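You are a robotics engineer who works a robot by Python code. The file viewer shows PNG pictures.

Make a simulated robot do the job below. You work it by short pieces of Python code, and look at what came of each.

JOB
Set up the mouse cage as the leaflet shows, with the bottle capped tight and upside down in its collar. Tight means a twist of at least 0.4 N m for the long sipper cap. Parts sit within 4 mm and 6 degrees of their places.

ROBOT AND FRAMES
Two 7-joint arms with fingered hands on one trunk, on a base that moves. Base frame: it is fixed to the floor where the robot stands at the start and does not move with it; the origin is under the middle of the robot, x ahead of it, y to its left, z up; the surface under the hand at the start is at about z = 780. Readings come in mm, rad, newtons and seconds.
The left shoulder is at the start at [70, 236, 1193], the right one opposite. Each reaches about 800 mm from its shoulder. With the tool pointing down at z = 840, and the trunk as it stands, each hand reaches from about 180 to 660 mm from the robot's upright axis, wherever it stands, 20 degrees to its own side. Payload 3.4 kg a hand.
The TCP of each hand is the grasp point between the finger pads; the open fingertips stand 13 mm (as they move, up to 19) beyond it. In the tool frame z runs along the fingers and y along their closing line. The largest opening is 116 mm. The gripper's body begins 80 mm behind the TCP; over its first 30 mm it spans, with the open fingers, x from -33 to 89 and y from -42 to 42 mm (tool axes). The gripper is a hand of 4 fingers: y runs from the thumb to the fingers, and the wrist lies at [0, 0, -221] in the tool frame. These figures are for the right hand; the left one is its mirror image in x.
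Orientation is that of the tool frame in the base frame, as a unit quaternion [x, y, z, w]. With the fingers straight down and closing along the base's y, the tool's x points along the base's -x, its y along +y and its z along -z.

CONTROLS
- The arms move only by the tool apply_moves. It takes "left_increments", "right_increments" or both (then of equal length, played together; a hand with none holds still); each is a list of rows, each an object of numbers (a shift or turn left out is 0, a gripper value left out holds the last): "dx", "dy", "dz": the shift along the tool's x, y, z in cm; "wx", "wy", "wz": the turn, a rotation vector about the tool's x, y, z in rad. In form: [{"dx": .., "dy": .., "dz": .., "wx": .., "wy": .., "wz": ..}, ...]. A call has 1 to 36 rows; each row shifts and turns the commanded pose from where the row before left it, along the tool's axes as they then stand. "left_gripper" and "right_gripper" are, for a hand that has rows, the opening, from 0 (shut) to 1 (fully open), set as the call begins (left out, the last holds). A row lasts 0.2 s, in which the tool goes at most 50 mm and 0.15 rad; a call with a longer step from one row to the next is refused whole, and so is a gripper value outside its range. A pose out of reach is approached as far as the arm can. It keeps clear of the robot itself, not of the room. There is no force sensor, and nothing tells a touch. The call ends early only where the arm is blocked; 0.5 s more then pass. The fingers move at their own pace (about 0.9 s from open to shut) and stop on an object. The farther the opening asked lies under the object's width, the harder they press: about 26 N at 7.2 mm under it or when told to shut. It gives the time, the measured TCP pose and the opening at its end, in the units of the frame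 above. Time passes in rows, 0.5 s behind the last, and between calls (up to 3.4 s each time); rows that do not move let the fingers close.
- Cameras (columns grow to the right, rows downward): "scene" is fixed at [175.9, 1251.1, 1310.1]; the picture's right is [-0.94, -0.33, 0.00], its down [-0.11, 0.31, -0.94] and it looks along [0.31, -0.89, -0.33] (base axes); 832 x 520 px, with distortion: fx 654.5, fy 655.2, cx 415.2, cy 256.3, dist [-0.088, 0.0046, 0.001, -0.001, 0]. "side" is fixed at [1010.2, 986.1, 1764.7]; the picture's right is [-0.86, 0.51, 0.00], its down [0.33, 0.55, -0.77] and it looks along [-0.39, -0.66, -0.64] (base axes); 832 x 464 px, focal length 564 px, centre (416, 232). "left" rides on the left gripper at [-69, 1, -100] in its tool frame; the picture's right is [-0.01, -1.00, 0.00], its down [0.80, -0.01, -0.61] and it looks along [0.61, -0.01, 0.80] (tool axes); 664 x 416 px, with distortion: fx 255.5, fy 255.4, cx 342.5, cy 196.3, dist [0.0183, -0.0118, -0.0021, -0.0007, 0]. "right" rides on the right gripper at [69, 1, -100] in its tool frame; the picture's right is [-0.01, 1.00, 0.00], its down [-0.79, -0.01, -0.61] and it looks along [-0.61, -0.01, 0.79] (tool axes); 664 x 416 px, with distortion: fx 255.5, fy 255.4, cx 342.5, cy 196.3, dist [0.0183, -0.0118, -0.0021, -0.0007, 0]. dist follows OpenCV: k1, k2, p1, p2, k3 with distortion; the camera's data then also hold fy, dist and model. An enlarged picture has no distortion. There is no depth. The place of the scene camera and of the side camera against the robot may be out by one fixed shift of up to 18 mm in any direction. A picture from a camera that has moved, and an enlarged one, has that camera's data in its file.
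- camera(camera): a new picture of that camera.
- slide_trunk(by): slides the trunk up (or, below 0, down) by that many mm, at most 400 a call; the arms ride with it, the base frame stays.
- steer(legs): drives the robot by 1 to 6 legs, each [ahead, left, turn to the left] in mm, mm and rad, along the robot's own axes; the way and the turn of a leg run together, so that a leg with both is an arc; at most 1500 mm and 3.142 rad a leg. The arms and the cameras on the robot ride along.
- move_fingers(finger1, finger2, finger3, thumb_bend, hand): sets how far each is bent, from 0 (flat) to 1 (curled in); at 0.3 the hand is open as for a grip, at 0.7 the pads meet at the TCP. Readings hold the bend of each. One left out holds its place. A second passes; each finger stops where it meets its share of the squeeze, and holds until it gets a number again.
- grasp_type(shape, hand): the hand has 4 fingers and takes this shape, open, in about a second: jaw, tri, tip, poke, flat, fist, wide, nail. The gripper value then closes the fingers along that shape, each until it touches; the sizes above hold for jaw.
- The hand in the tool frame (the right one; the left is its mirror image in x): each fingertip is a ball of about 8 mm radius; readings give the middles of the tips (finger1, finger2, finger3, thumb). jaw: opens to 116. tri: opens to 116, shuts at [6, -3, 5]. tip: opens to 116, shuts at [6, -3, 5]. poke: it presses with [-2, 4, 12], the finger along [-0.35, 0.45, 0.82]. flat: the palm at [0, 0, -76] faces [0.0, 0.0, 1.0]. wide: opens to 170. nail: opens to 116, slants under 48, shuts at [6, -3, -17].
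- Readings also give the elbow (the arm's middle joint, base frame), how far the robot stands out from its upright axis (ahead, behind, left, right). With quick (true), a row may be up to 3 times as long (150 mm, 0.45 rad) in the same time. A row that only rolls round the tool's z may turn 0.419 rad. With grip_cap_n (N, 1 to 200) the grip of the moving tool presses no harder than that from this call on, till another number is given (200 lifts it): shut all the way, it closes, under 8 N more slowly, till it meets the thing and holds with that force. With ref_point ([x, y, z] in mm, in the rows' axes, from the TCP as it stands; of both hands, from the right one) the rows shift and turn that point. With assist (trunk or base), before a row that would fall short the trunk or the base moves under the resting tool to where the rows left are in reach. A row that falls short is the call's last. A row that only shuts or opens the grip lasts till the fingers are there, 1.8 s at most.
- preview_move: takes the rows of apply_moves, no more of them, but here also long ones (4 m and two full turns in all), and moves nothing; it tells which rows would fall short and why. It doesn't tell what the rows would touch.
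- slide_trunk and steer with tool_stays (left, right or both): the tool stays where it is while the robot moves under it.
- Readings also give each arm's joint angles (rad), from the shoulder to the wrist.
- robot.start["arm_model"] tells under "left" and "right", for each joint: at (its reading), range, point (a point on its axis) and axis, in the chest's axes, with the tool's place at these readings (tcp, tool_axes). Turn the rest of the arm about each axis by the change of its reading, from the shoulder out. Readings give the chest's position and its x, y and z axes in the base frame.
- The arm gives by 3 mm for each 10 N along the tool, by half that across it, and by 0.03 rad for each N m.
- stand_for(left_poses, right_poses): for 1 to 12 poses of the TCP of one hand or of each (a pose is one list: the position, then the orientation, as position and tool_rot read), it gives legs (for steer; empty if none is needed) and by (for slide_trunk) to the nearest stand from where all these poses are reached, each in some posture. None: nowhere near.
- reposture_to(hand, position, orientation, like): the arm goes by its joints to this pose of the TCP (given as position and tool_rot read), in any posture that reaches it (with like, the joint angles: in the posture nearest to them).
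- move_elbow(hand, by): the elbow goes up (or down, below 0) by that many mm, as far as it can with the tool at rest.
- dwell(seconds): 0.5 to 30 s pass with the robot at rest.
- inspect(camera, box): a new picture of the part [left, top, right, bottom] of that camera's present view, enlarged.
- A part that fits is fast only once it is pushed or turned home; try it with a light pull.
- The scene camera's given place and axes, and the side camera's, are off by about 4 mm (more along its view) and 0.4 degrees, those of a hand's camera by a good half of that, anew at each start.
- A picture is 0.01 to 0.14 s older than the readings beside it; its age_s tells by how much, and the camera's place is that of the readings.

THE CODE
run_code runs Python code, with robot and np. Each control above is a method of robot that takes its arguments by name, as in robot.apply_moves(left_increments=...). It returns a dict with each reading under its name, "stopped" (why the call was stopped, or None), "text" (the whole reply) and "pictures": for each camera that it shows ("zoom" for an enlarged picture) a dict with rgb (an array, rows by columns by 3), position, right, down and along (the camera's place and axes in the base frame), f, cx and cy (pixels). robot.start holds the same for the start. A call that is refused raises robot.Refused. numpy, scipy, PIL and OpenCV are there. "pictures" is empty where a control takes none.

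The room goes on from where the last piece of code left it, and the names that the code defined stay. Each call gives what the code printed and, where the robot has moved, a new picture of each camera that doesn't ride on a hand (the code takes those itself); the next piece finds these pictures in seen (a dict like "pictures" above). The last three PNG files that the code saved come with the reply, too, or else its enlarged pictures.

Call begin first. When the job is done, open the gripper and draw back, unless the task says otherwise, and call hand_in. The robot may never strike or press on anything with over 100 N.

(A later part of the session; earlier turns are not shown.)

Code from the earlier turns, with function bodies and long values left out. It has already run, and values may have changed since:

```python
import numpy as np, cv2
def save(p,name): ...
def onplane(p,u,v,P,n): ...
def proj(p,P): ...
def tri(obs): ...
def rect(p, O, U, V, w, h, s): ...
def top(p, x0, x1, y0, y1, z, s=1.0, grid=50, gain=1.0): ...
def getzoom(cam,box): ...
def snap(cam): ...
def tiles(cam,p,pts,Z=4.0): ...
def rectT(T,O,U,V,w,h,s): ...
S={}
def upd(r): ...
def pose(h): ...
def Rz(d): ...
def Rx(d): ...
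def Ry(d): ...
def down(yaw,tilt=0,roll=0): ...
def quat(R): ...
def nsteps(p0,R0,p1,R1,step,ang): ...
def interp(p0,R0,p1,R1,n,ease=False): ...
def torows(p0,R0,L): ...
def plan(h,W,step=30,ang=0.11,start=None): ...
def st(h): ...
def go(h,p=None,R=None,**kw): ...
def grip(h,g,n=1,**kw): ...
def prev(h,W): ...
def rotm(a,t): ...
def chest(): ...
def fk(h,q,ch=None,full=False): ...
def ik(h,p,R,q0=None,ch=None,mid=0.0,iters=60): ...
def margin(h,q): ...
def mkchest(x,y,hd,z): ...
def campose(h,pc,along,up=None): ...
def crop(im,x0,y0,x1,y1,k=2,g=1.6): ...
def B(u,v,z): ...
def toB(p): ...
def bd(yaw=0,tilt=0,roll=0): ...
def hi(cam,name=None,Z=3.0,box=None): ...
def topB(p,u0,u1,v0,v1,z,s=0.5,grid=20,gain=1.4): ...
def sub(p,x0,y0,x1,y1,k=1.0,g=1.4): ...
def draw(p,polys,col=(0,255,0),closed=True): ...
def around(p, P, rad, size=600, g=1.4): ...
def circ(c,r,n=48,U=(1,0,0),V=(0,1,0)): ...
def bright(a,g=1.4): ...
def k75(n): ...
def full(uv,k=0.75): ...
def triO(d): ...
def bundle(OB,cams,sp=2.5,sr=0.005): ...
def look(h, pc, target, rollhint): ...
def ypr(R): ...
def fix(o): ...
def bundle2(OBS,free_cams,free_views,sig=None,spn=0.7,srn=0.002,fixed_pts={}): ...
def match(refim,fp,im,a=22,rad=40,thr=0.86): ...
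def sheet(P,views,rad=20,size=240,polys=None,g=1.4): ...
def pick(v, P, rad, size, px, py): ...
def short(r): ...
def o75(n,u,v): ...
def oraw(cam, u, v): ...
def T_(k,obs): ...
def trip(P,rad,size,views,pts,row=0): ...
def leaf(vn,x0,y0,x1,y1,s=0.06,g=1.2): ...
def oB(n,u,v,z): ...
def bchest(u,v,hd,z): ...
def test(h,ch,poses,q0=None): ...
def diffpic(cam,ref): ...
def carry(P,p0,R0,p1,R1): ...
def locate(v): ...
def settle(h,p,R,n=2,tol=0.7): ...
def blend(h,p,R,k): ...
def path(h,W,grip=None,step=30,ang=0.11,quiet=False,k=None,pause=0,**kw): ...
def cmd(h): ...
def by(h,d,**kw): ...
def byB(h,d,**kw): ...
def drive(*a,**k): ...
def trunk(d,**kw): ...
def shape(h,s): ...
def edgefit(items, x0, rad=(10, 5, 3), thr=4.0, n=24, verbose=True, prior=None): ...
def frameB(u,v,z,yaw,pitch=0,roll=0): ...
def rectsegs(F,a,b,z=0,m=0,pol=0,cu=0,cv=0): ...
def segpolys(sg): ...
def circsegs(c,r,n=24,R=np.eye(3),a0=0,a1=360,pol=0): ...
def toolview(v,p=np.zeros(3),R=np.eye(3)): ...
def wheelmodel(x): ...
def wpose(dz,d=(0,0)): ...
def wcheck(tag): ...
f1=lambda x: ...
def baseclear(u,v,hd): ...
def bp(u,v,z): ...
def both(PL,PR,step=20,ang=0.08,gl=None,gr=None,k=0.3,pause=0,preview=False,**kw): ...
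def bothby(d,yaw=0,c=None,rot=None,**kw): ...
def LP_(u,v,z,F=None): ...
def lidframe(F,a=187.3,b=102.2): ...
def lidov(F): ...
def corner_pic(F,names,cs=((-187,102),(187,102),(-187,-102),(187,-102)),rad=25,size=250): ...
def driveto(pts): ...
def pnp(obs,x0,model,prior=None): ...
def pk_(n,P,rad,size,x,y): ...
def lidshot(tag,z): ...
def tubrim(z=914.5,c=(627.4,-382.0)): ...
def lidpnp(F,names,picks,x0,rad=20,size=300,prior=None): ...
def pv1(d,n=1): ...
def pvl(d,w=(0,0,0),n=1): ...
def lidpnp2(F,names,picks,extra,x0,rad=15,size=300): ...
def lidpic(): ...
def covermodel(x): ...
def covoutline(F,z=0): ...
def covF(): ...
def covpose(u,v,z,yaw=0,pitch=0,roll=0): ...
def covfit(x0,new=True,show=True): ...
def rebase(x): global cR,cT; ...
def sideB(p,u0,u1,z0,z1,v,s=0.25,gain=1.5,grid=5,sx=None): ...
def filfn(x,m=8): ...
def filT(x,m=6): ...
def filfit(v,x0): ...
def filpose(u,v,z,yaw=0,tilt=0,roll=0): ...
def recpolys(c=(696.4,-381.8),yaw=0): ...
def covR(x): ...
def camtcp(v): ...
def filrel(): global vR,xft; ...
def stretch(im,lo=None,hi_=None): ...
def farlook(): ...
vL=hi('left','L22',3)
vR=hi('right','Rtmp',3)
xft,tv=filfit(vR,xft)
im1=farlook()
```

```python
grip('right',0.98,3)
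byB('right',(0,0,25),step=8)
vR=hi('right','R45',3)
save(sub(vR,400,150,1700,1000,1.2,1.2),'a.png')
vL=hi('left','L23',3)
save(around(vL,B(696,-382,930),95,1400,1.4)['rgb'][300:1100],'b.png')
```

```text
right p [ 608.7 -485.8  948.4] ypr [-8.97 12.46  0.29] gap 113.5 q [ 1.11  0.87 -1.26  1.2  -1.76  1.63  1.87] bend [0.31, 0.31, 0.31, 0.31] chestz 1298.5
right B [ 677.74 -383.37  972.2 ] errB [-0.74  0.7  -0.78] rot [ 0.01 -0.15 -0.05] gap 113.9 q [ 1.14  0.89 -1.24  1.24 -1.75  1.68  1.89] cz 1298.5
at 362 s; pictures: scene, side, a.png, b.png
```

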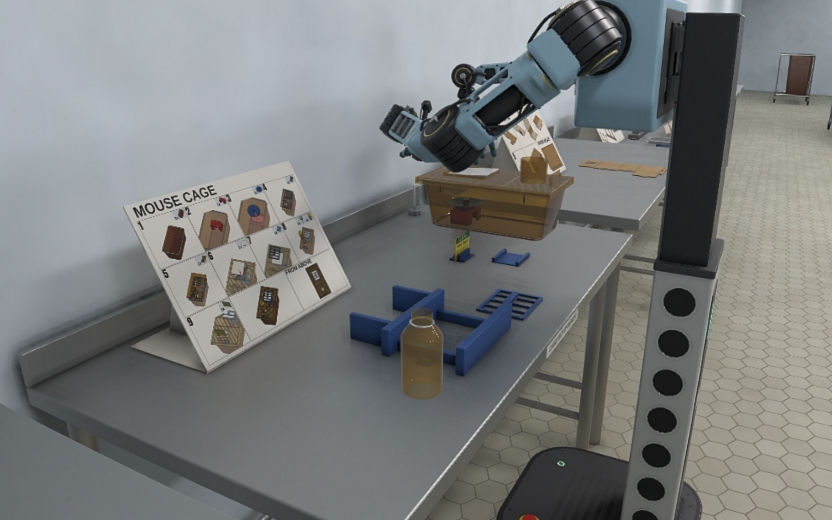

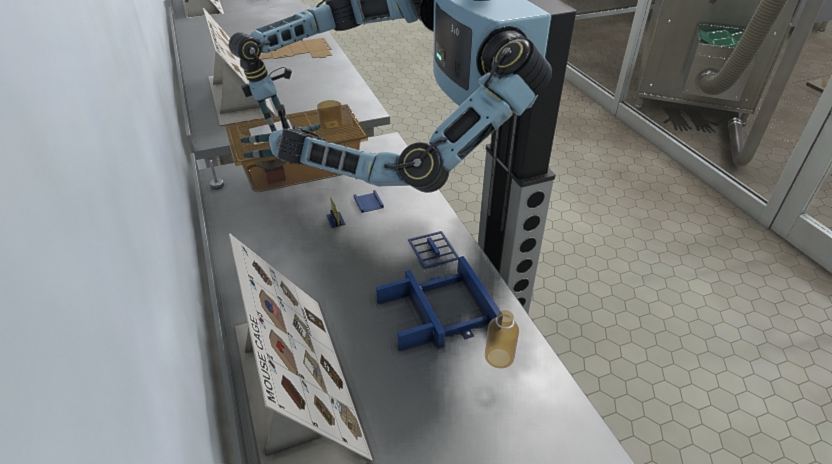

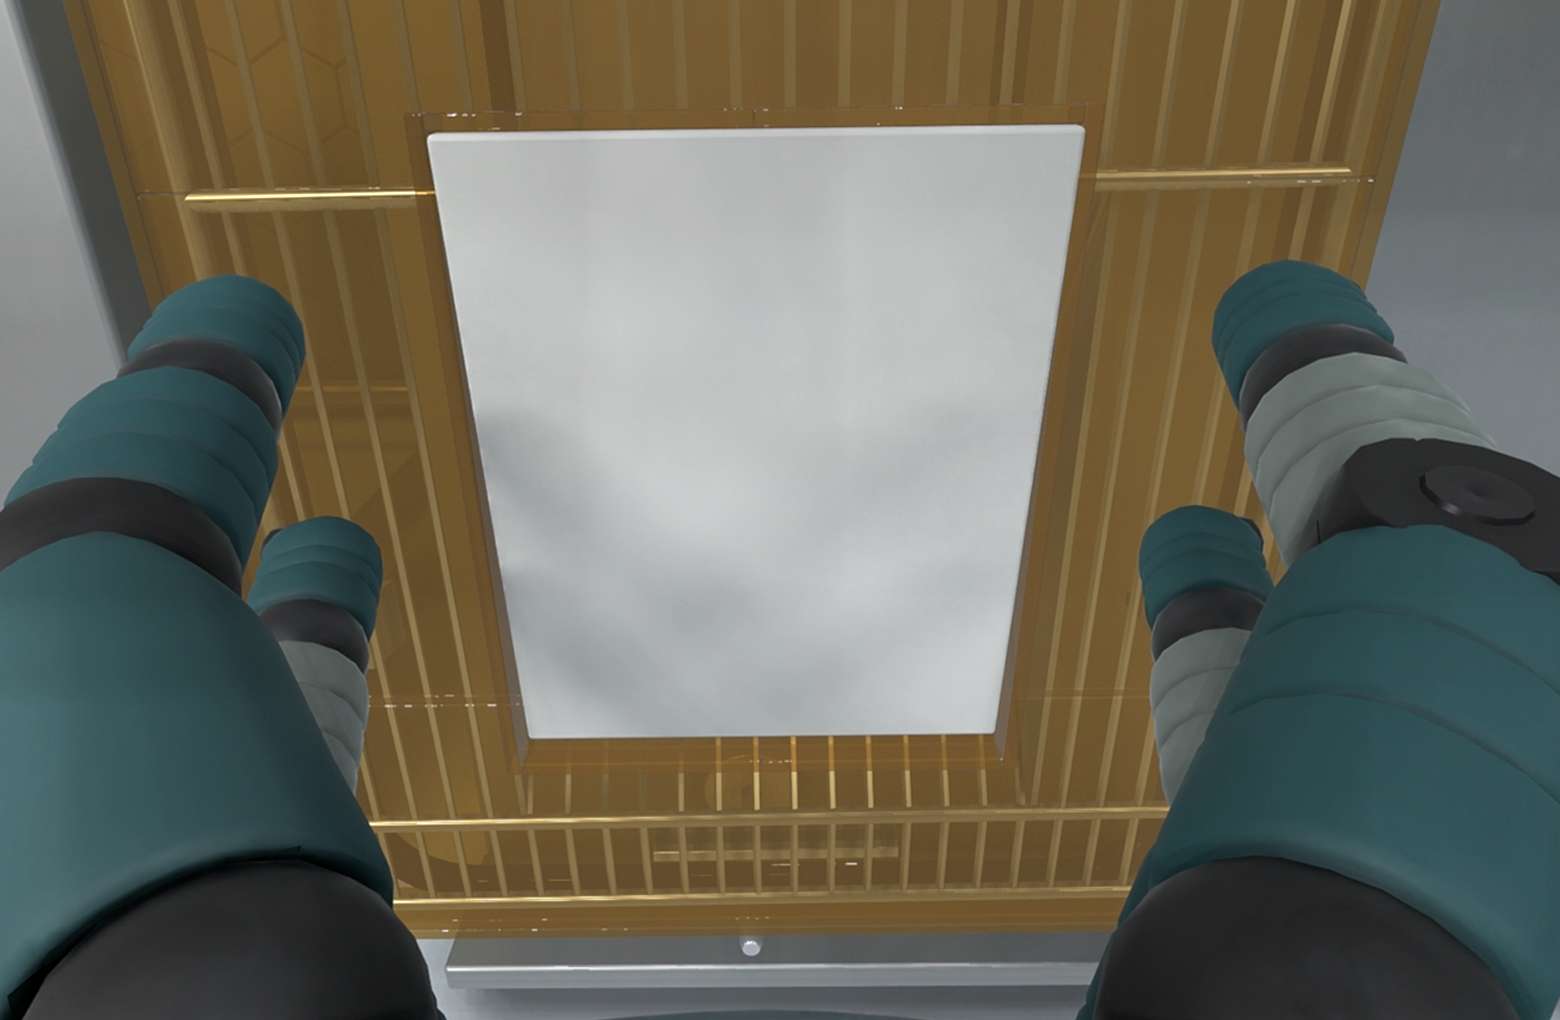

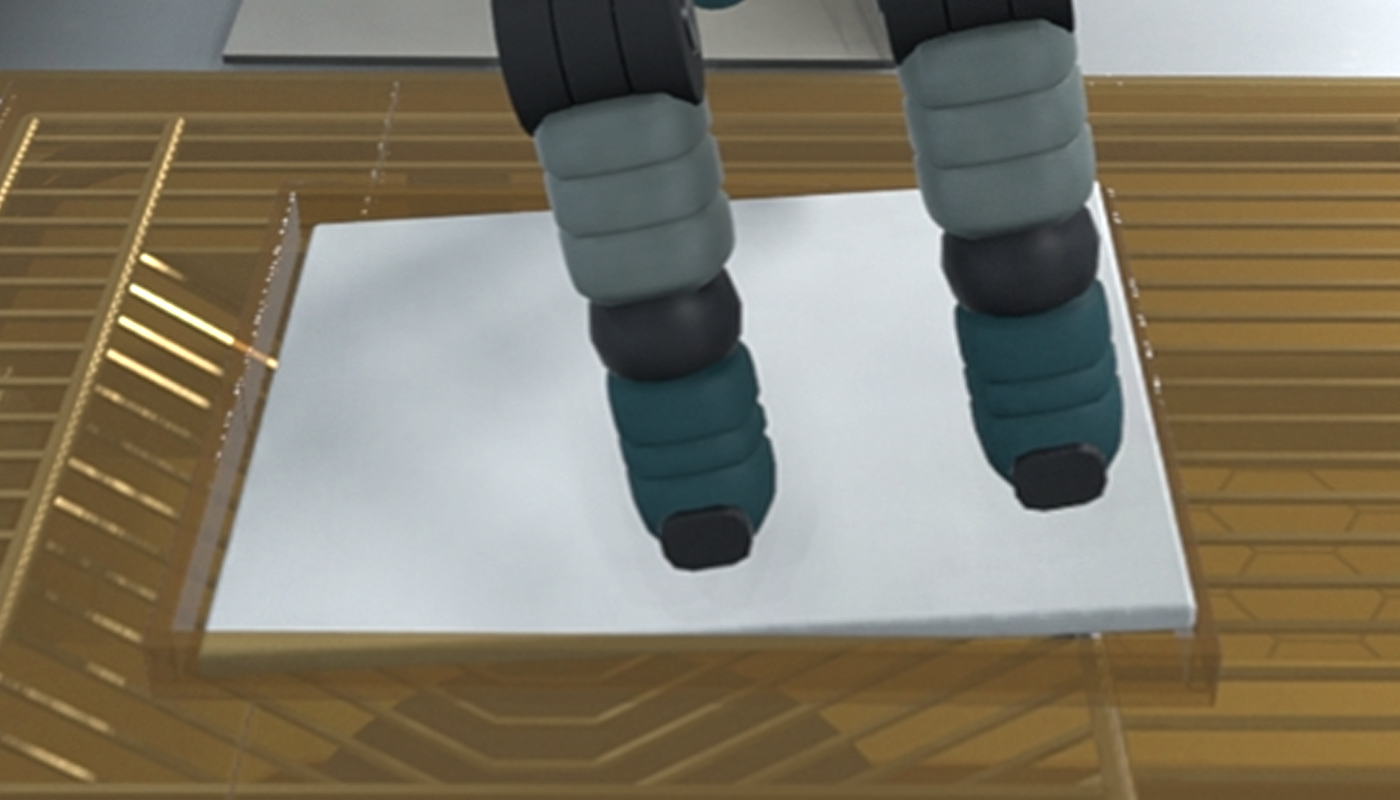

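```python
grip('right',0.4,1,grip_cap_n=6)
ft=np.array(S['right_fingertips']);print(ft)
tipT=(ft[1]+ft[2])/2
def tippose(u,v,z,R): return B(u,v,z)-R@tipT,R
R_=bd(0,13)
path('right',[tippose(620,-383,960,R_),tippose(620,-383,939.6,R_)],step=10)
p,R=pose('right');print(toB(p+R@ft[1]),toB(p+R@ft[2]))
vs=hi('scene','sc_f5',6,[425,140,540,200])
save(sideB(vs,580,680,915,965,-352,0.08,1.5,5),'a.png')
vL=hi('left','L23',3)
save(around(vL,B(650,-382,930),70,1200,1.4)['rgb'][200:1100],'b.png')
```

```text
right p [ 609.1 -485.3  972.2] ypr [-8.97 12.46  0.29] gap 46.2 q [ 1.14  0.89 -1.24  1.24 -1.75  1.68  1.89] bend [0.54, 0.55, 0.55, 0.54] chestz 1298.5
[[ 19.5  31.7   4.2]
 [-19.3  29.2   4.5]
 [-18.7 -31.1   4.3]
 [ 18.5 -30.8   4.6]]
right B [ 601.27 -381.37  947.8 ] errB [-1.2   0.68 -0.36] rot [ 0.13 -0.09  0.03] gap 46.8 q [ 1.    1.13 -1.24  1.62 -1.72  1.58  2.03] cz 1298.5
[ 619.06 -352.14  939.17] [ 618.56 -412.44  939.36]
at 367 s; pictures: scene, side, a.png, b.png
```

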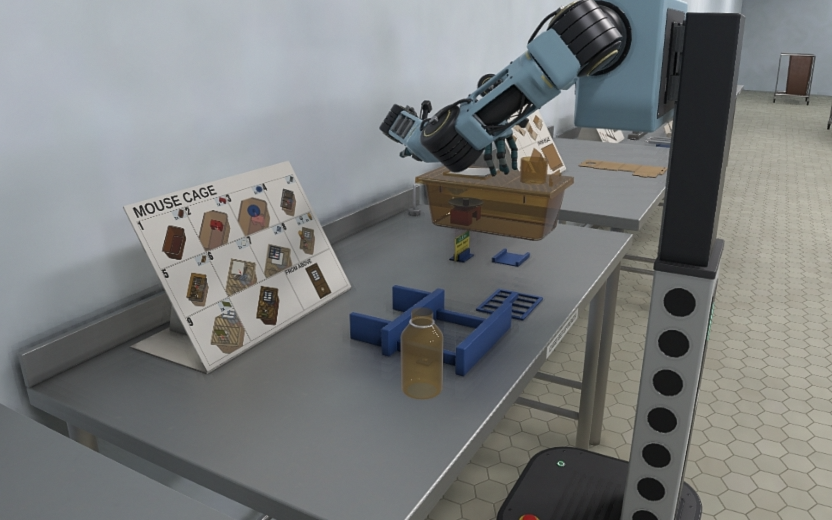

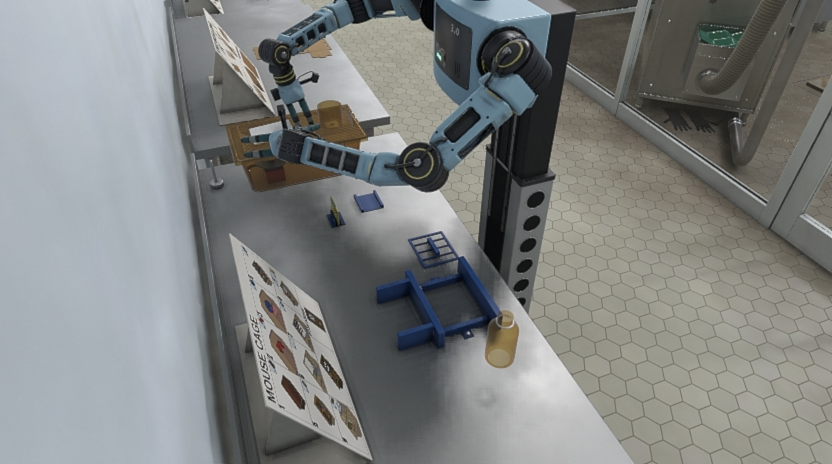

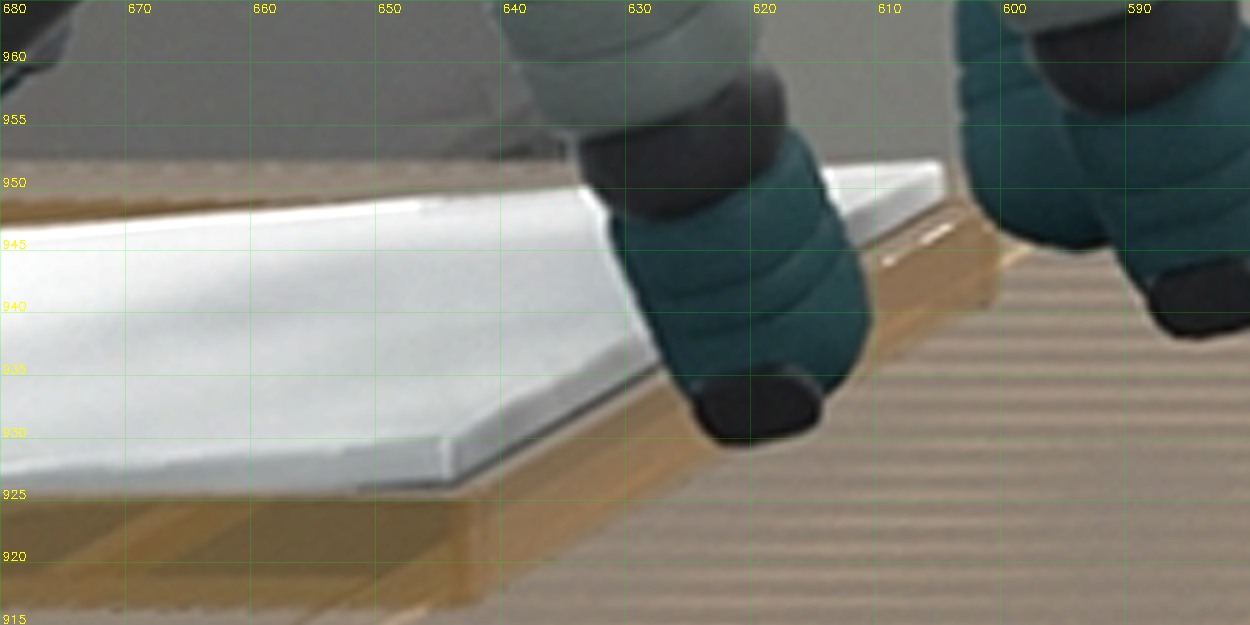

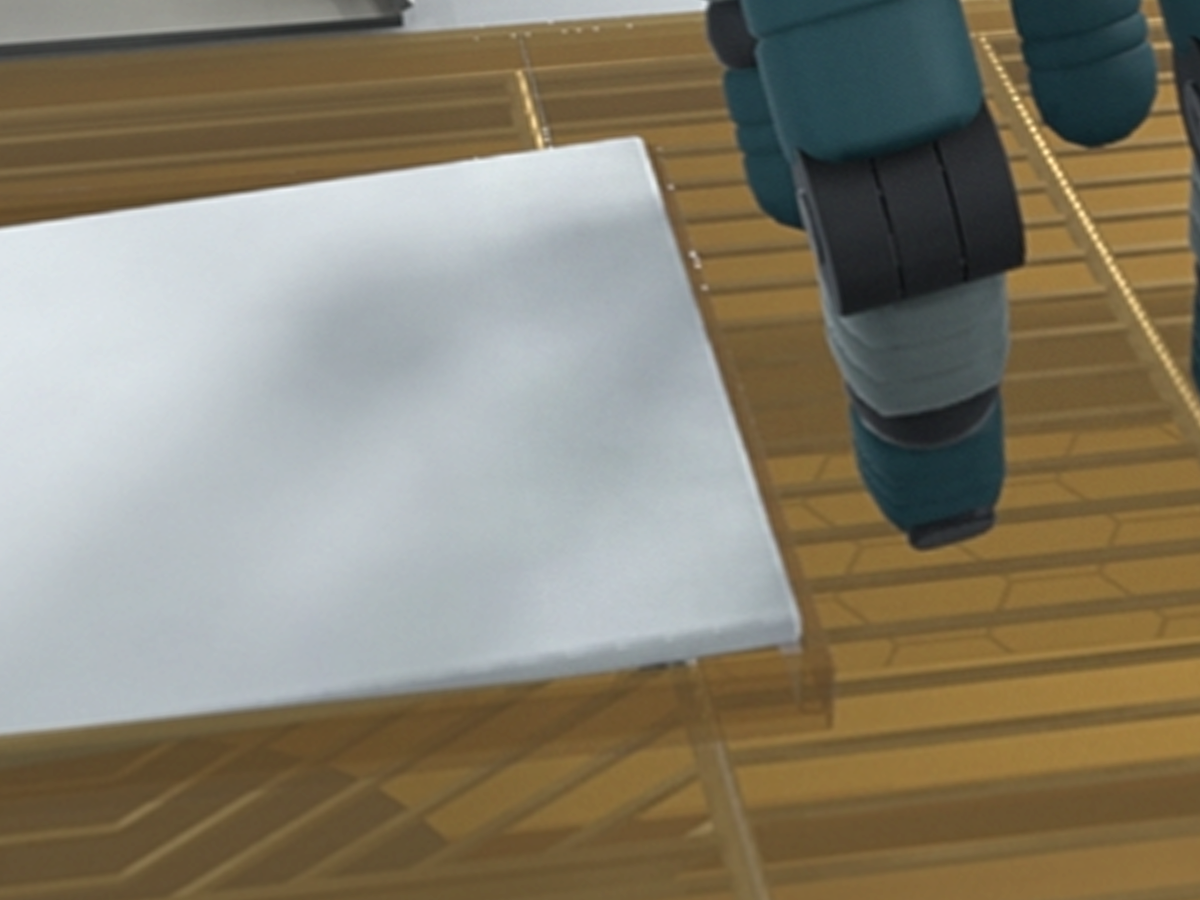

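```python
byB('right',(7,0,0.6),step=3,k=0)
byB('right',(4.5,0,0),step=1,k=0,pause=1)
p,R=pose('right');print(toB(p+R@ft[1]),toB(p+R@ft[2]))
vs=hi('scene','sc_f5',6,[425,140,540,200])
save(sideB(vs,580,680,915,965,-352,0.08,1.5,5),'a.png')
vL=hi('left','L23',3)
save(around(vL,B(696,-382,930),95,1400,1.4)['rgb'][300:1100],'b.png')
```

```text
right B [ 609.24 -382.43  949.7 ] errB [ 0.36 -0.72  1.12] rot [ 0.07 -0.05  0.02] gap 46.8 q [ 1.01  1.11 -1.24  1.59 -1.72  1.59  2.02] cz 1298.5
right B [ 613.12 -382.01  950.5 ] errB [-0.25 -0.3   1.92] rot [ 0.07 -0.05  0.02] gap 46.8 q [ 1.01  1.1  -1.24  1.56 -1.72  1.6   2.01] cz 1298.5
[ 630.91 -352.78  941.87] [ 630.41 -413.08  942.06]
at 369 s; pictures: scene, side, a.png, b.png
```

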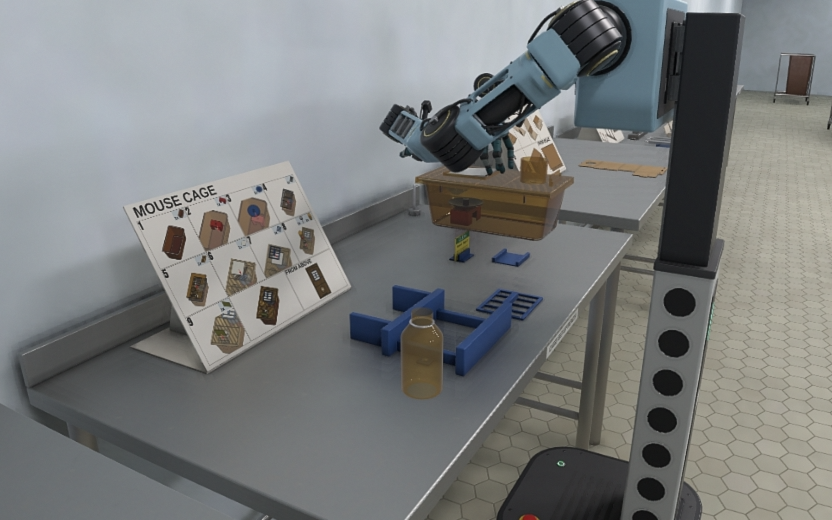

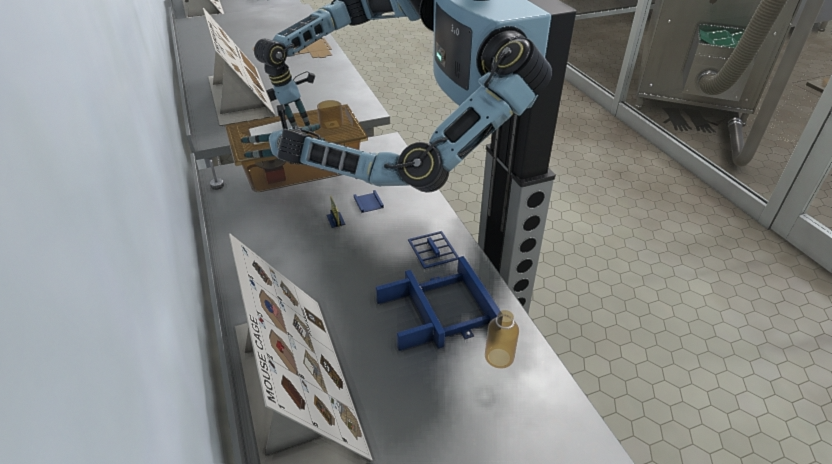

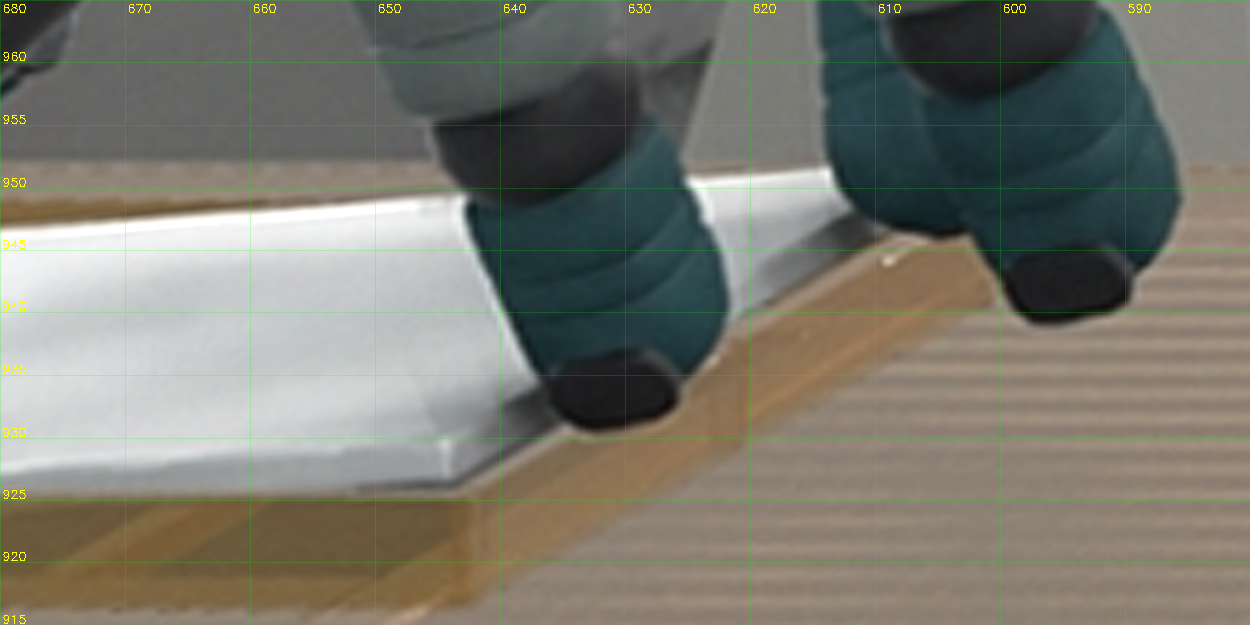

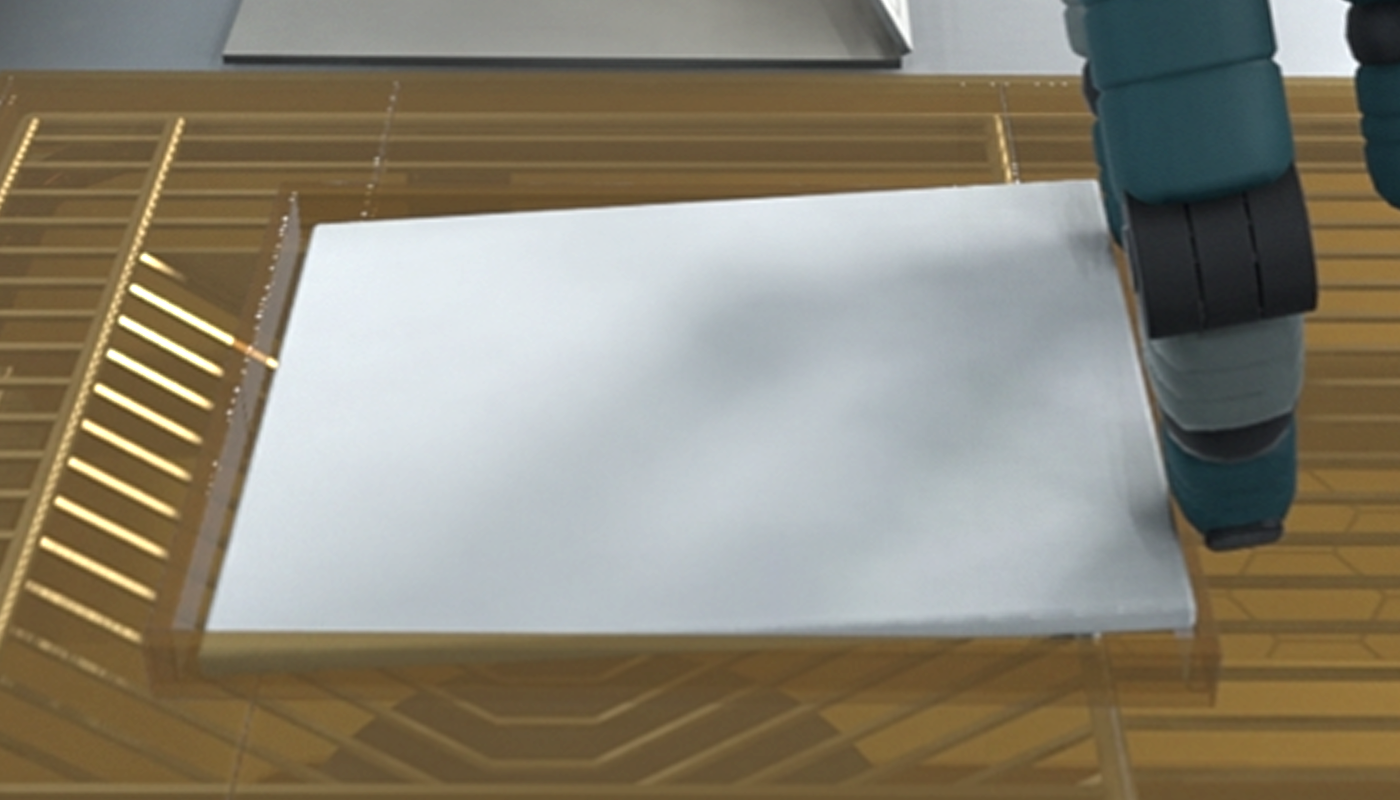

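```python
byB('right',(2.5,0,-0.6),step=0.8,k=0,pause=1)
p,R=pose('right');print(toB(p+R@ft[1]),toB(p+R@ft[2]))
vs=hi('scene','sc_f5',6,[425,140,540,200])
save(sideB(vs,580,680,915,965,-352,0.08,1.5,5),'a.png')
vL=hi('left','L23',3)
save(around(vL,B(696,-382,930),95,1400,1.4)['rgb'][300:1100],'b.png')
```

```text
right B [ 615.14 -382.6   949.  ] errB [-0.74 -0.89  1.02] rot [-0.05 -0.17 -0.08] gap 46.8 q [ 1.01  1.08 -1.24  1.55 -1.73  1.6   2.01] cz 1299.5
[ 633.   -353.42  940.35] [ 632.39 -413.72  940.66]
at 371 s; pictures: scene, side, a.png, b.png
```

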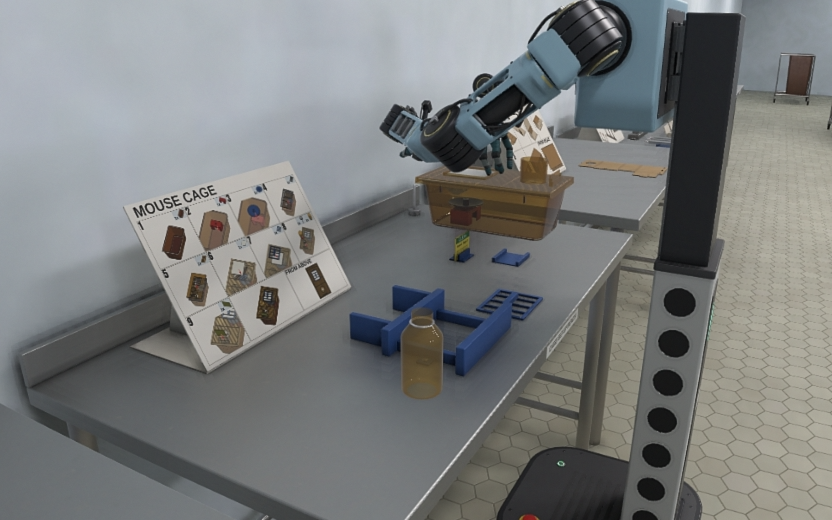

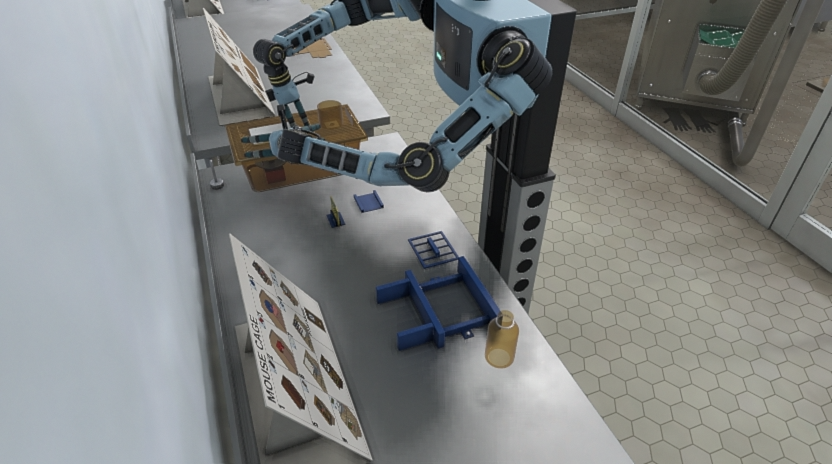

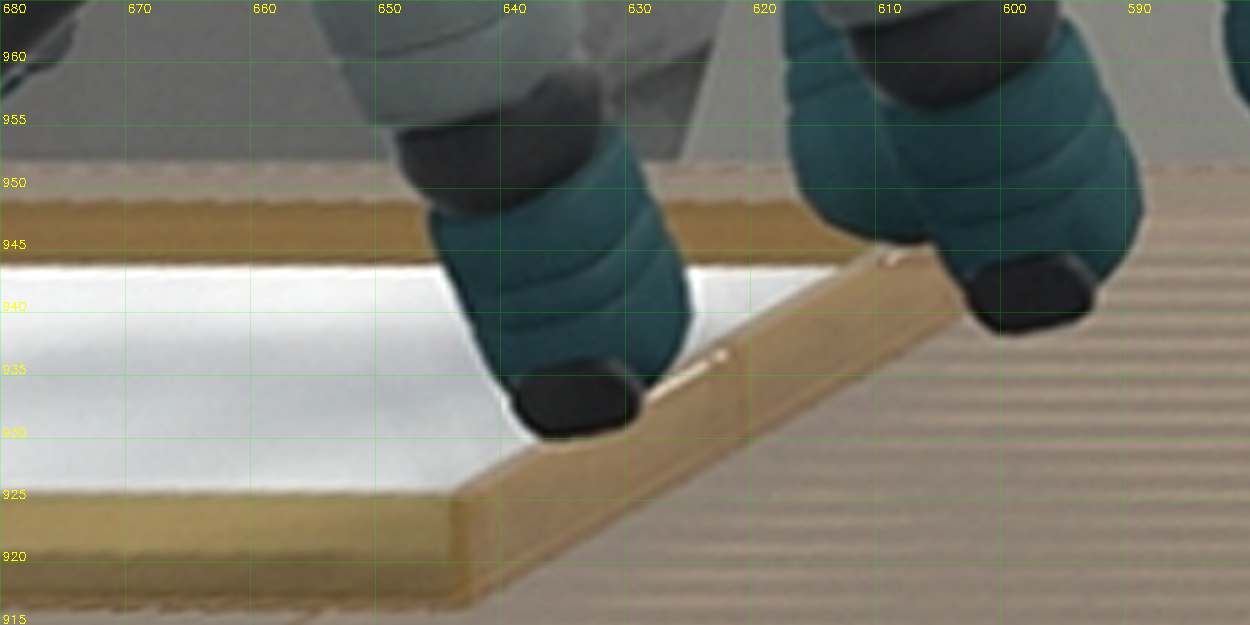

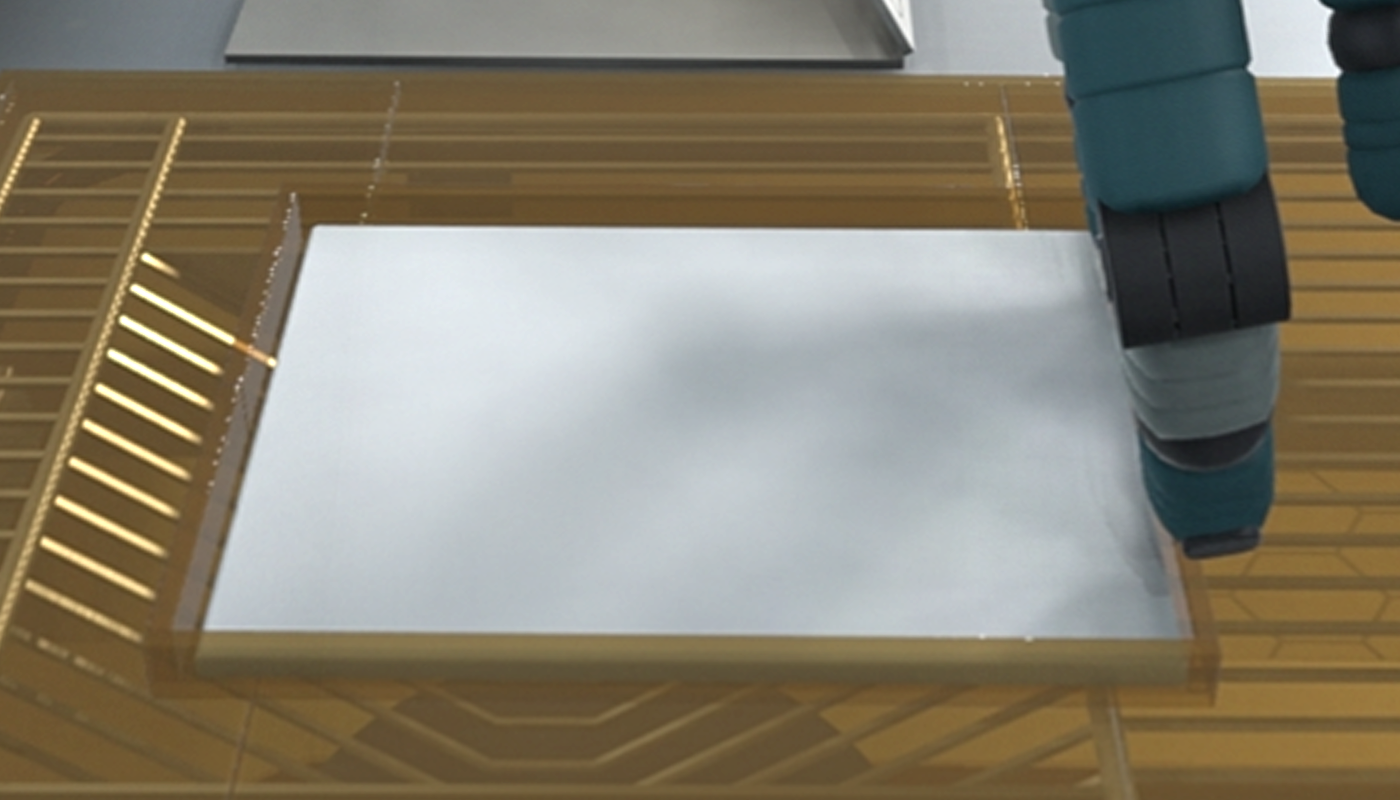

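```python
go('right',B(620,-382,1020),bd(0,5),step=20)
W=[(B(620,20,1050),bd(-80,-45)),(B(520,130,960),bd(-30,-25)),(B(470,125,880),bd(0,-20))]
prev('left',W)
```

```text
right B [ 619.99 -381.93 1020.5 ] errB [-0.01  0.07  0.5 ] rot [-0.03 -0.17  0.1 ] gap 46.8 q [ 1.08  1.23 -1.15  1.77 -1.7   1.62  2.08] cz 1299.5
every row is in reach
left fingertips at the last pose, as now bent (base frame): [[511.0, 141.0, 899.0], [475.0, 146.0, 887.0], [446.0, -40.0, 887.0], [483.0, -42.0, 897.0]]
at 372 s; pictures: scene, side
```

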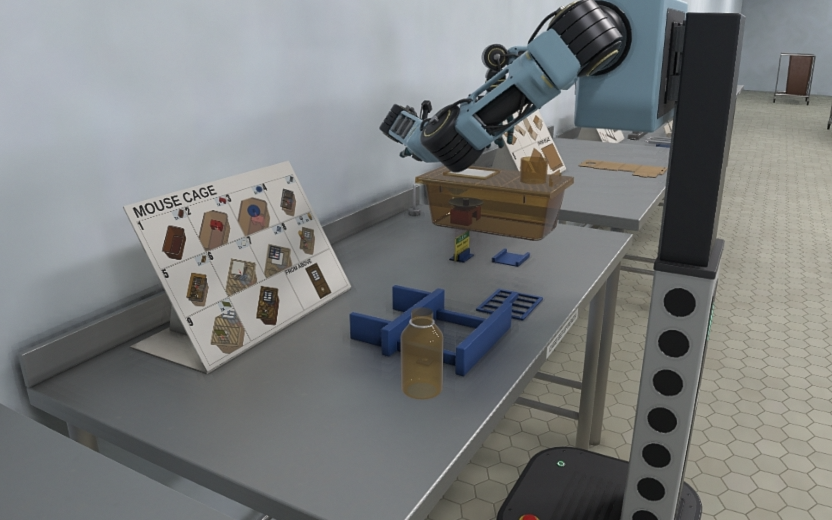

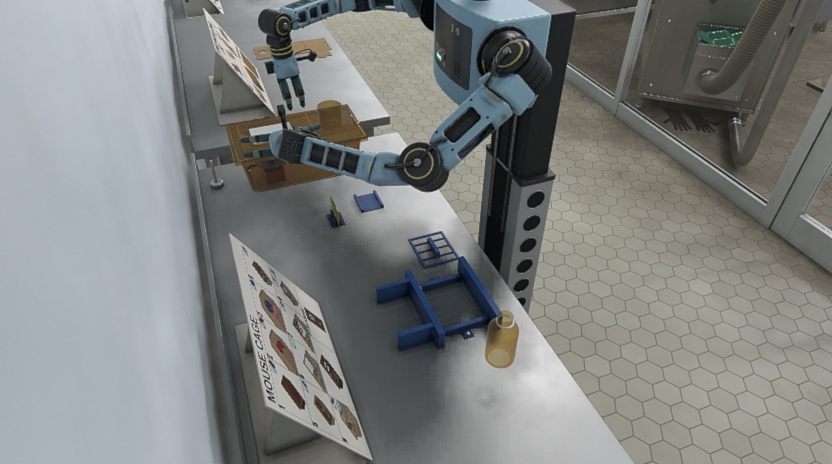

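```python
path('left',[(B(620,20,1050),bd(-80,-45)),(B(520,130,960),bd(-30,-25)),(B(470,125,900),bd(0,-20))],step=38,ang=0.115)
vL=hi('left','L24',3)
save(bright(vL,1.4),'a.png')
save(topB(vL,320,450,40,190,784,0.15,10,1.6),'b.png')
W=[(B(520,330,960),bd(0,-20)),(B(500,520,1000),bd(0,-10))]
prev('left',W)
```

```text
left B [470.28 125.74 898.6 ] errB [ 0.28  0.74 -1.4 ] rot [ 0.18 -0.33  0.22] gap 166.9 q [ 0.55  0.95 -1.47  2.44 -2.87  1.5  -0.08] cz 1296.4
every row is in reach
left fingertips at the last pose, as now bent (base frame): [[608.0, 524.0, 1016.0], [571.0, 530.0, 1010.0], [541.0, 344.0, 1011.0], [579.0, 342.0, 1014.0]]
at 377 s; pictures: scene, side, a.png, b.png
```

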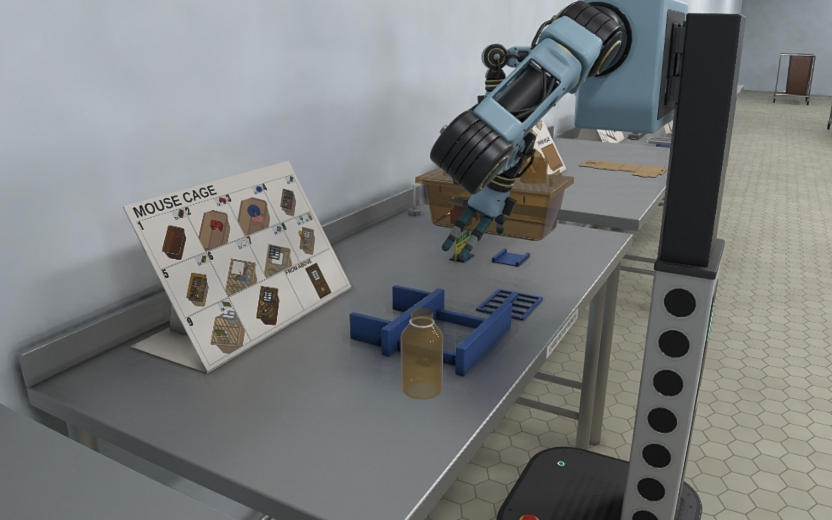

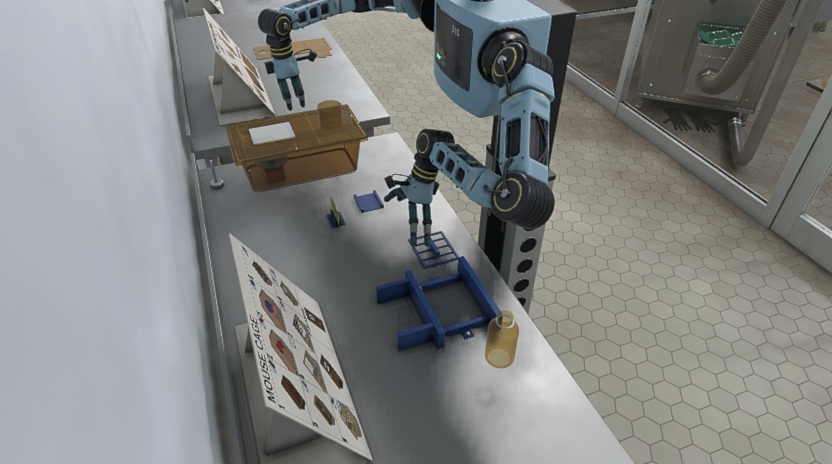

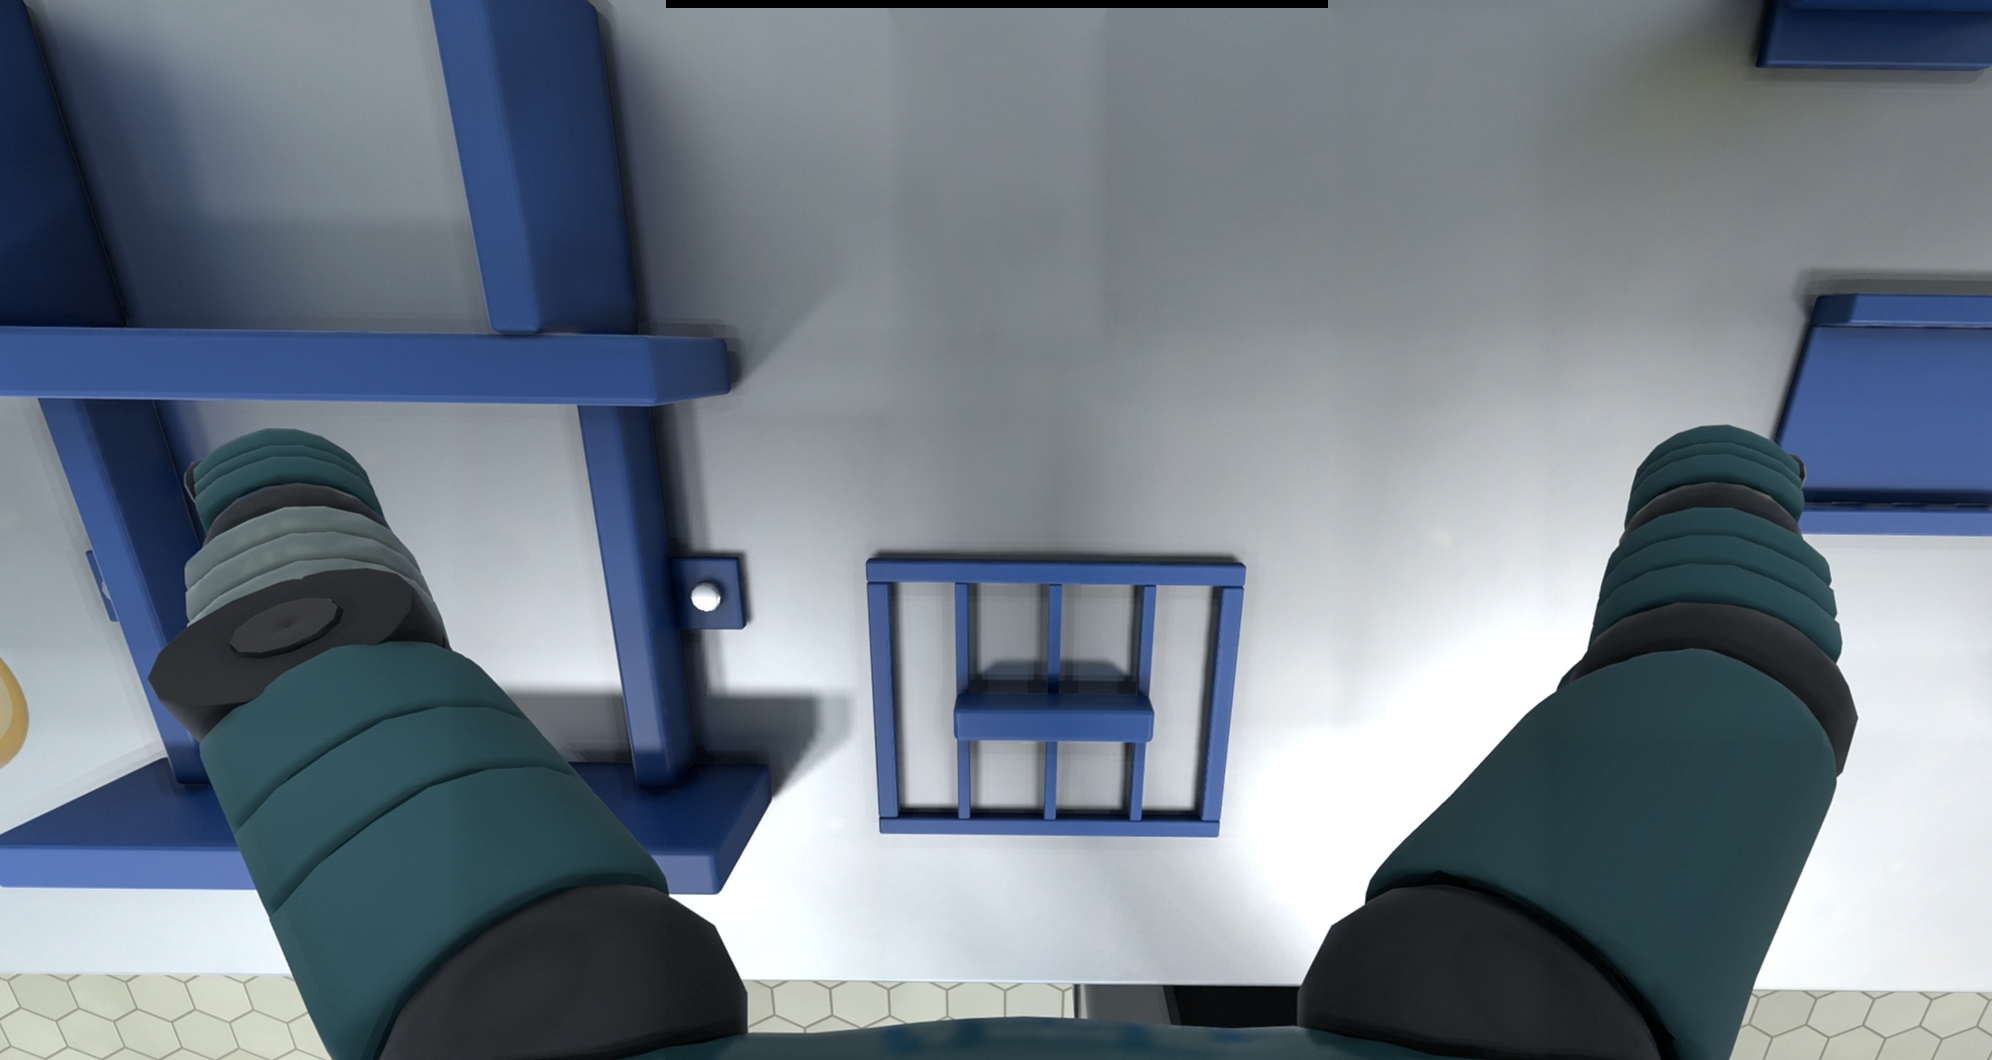

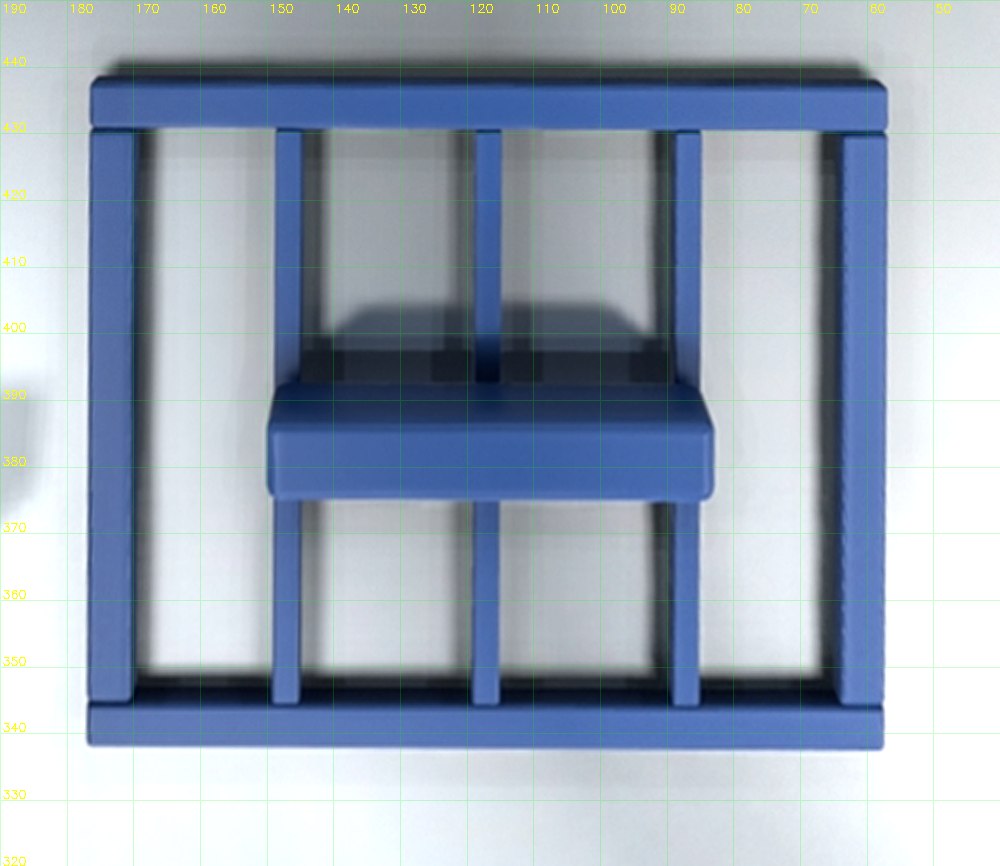

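```python
path('left',W,step=38,ang=0.115)
vL=hi('left','L25',3)
save(bright(vL,1.2),'a.png')
W=[(B(560,-150,1000),bd(45)),(B(470,40,930),bd(90)),(B(388,117,870),bd(90)),(B(388,117,802),bd(90))]
prev('right',W)
q=None
for p,R in W:
    q,e,a=ik('right',p,R,q0=q,mid=0.05);print(q,round(e,1),round(a,1))
```

```text
left B [499.38 519.01 998.4 ] errB [-0.62 -0.99 -1.6 ] rot [-0.46 -0.16 -0.09] gap 166.9 q [ 0.74  1.98 -1.25  1.92 -1.4   0.86 -1.64] cz 1299.2
every row is in reach
right fingertips at the last pose, as now bent (base frame): [[369.0, 40.0, 799.0], [375.0, 78.0, 798.0], [436.0, 68.0, 798.0], [430.0, 31.0, 799.0]]
[ 1.24  0.81 -1.48  2.09 -1.84  1.55  2.06] 0.0 0.0
[ 1.26  0.11 -1.79  1.83 -1.94  1.41  1.78] 0.0 0.0
[ 1.02 -0.21 -1.89  1.57 -2.11  1.4   1.92] 0.0 0.0
[ 0.84 -0.22 -1.92  1.37 -2.26  1.31  1.81] 0.0 0.0
at 380 s; pictures: scene, side, a.png
```

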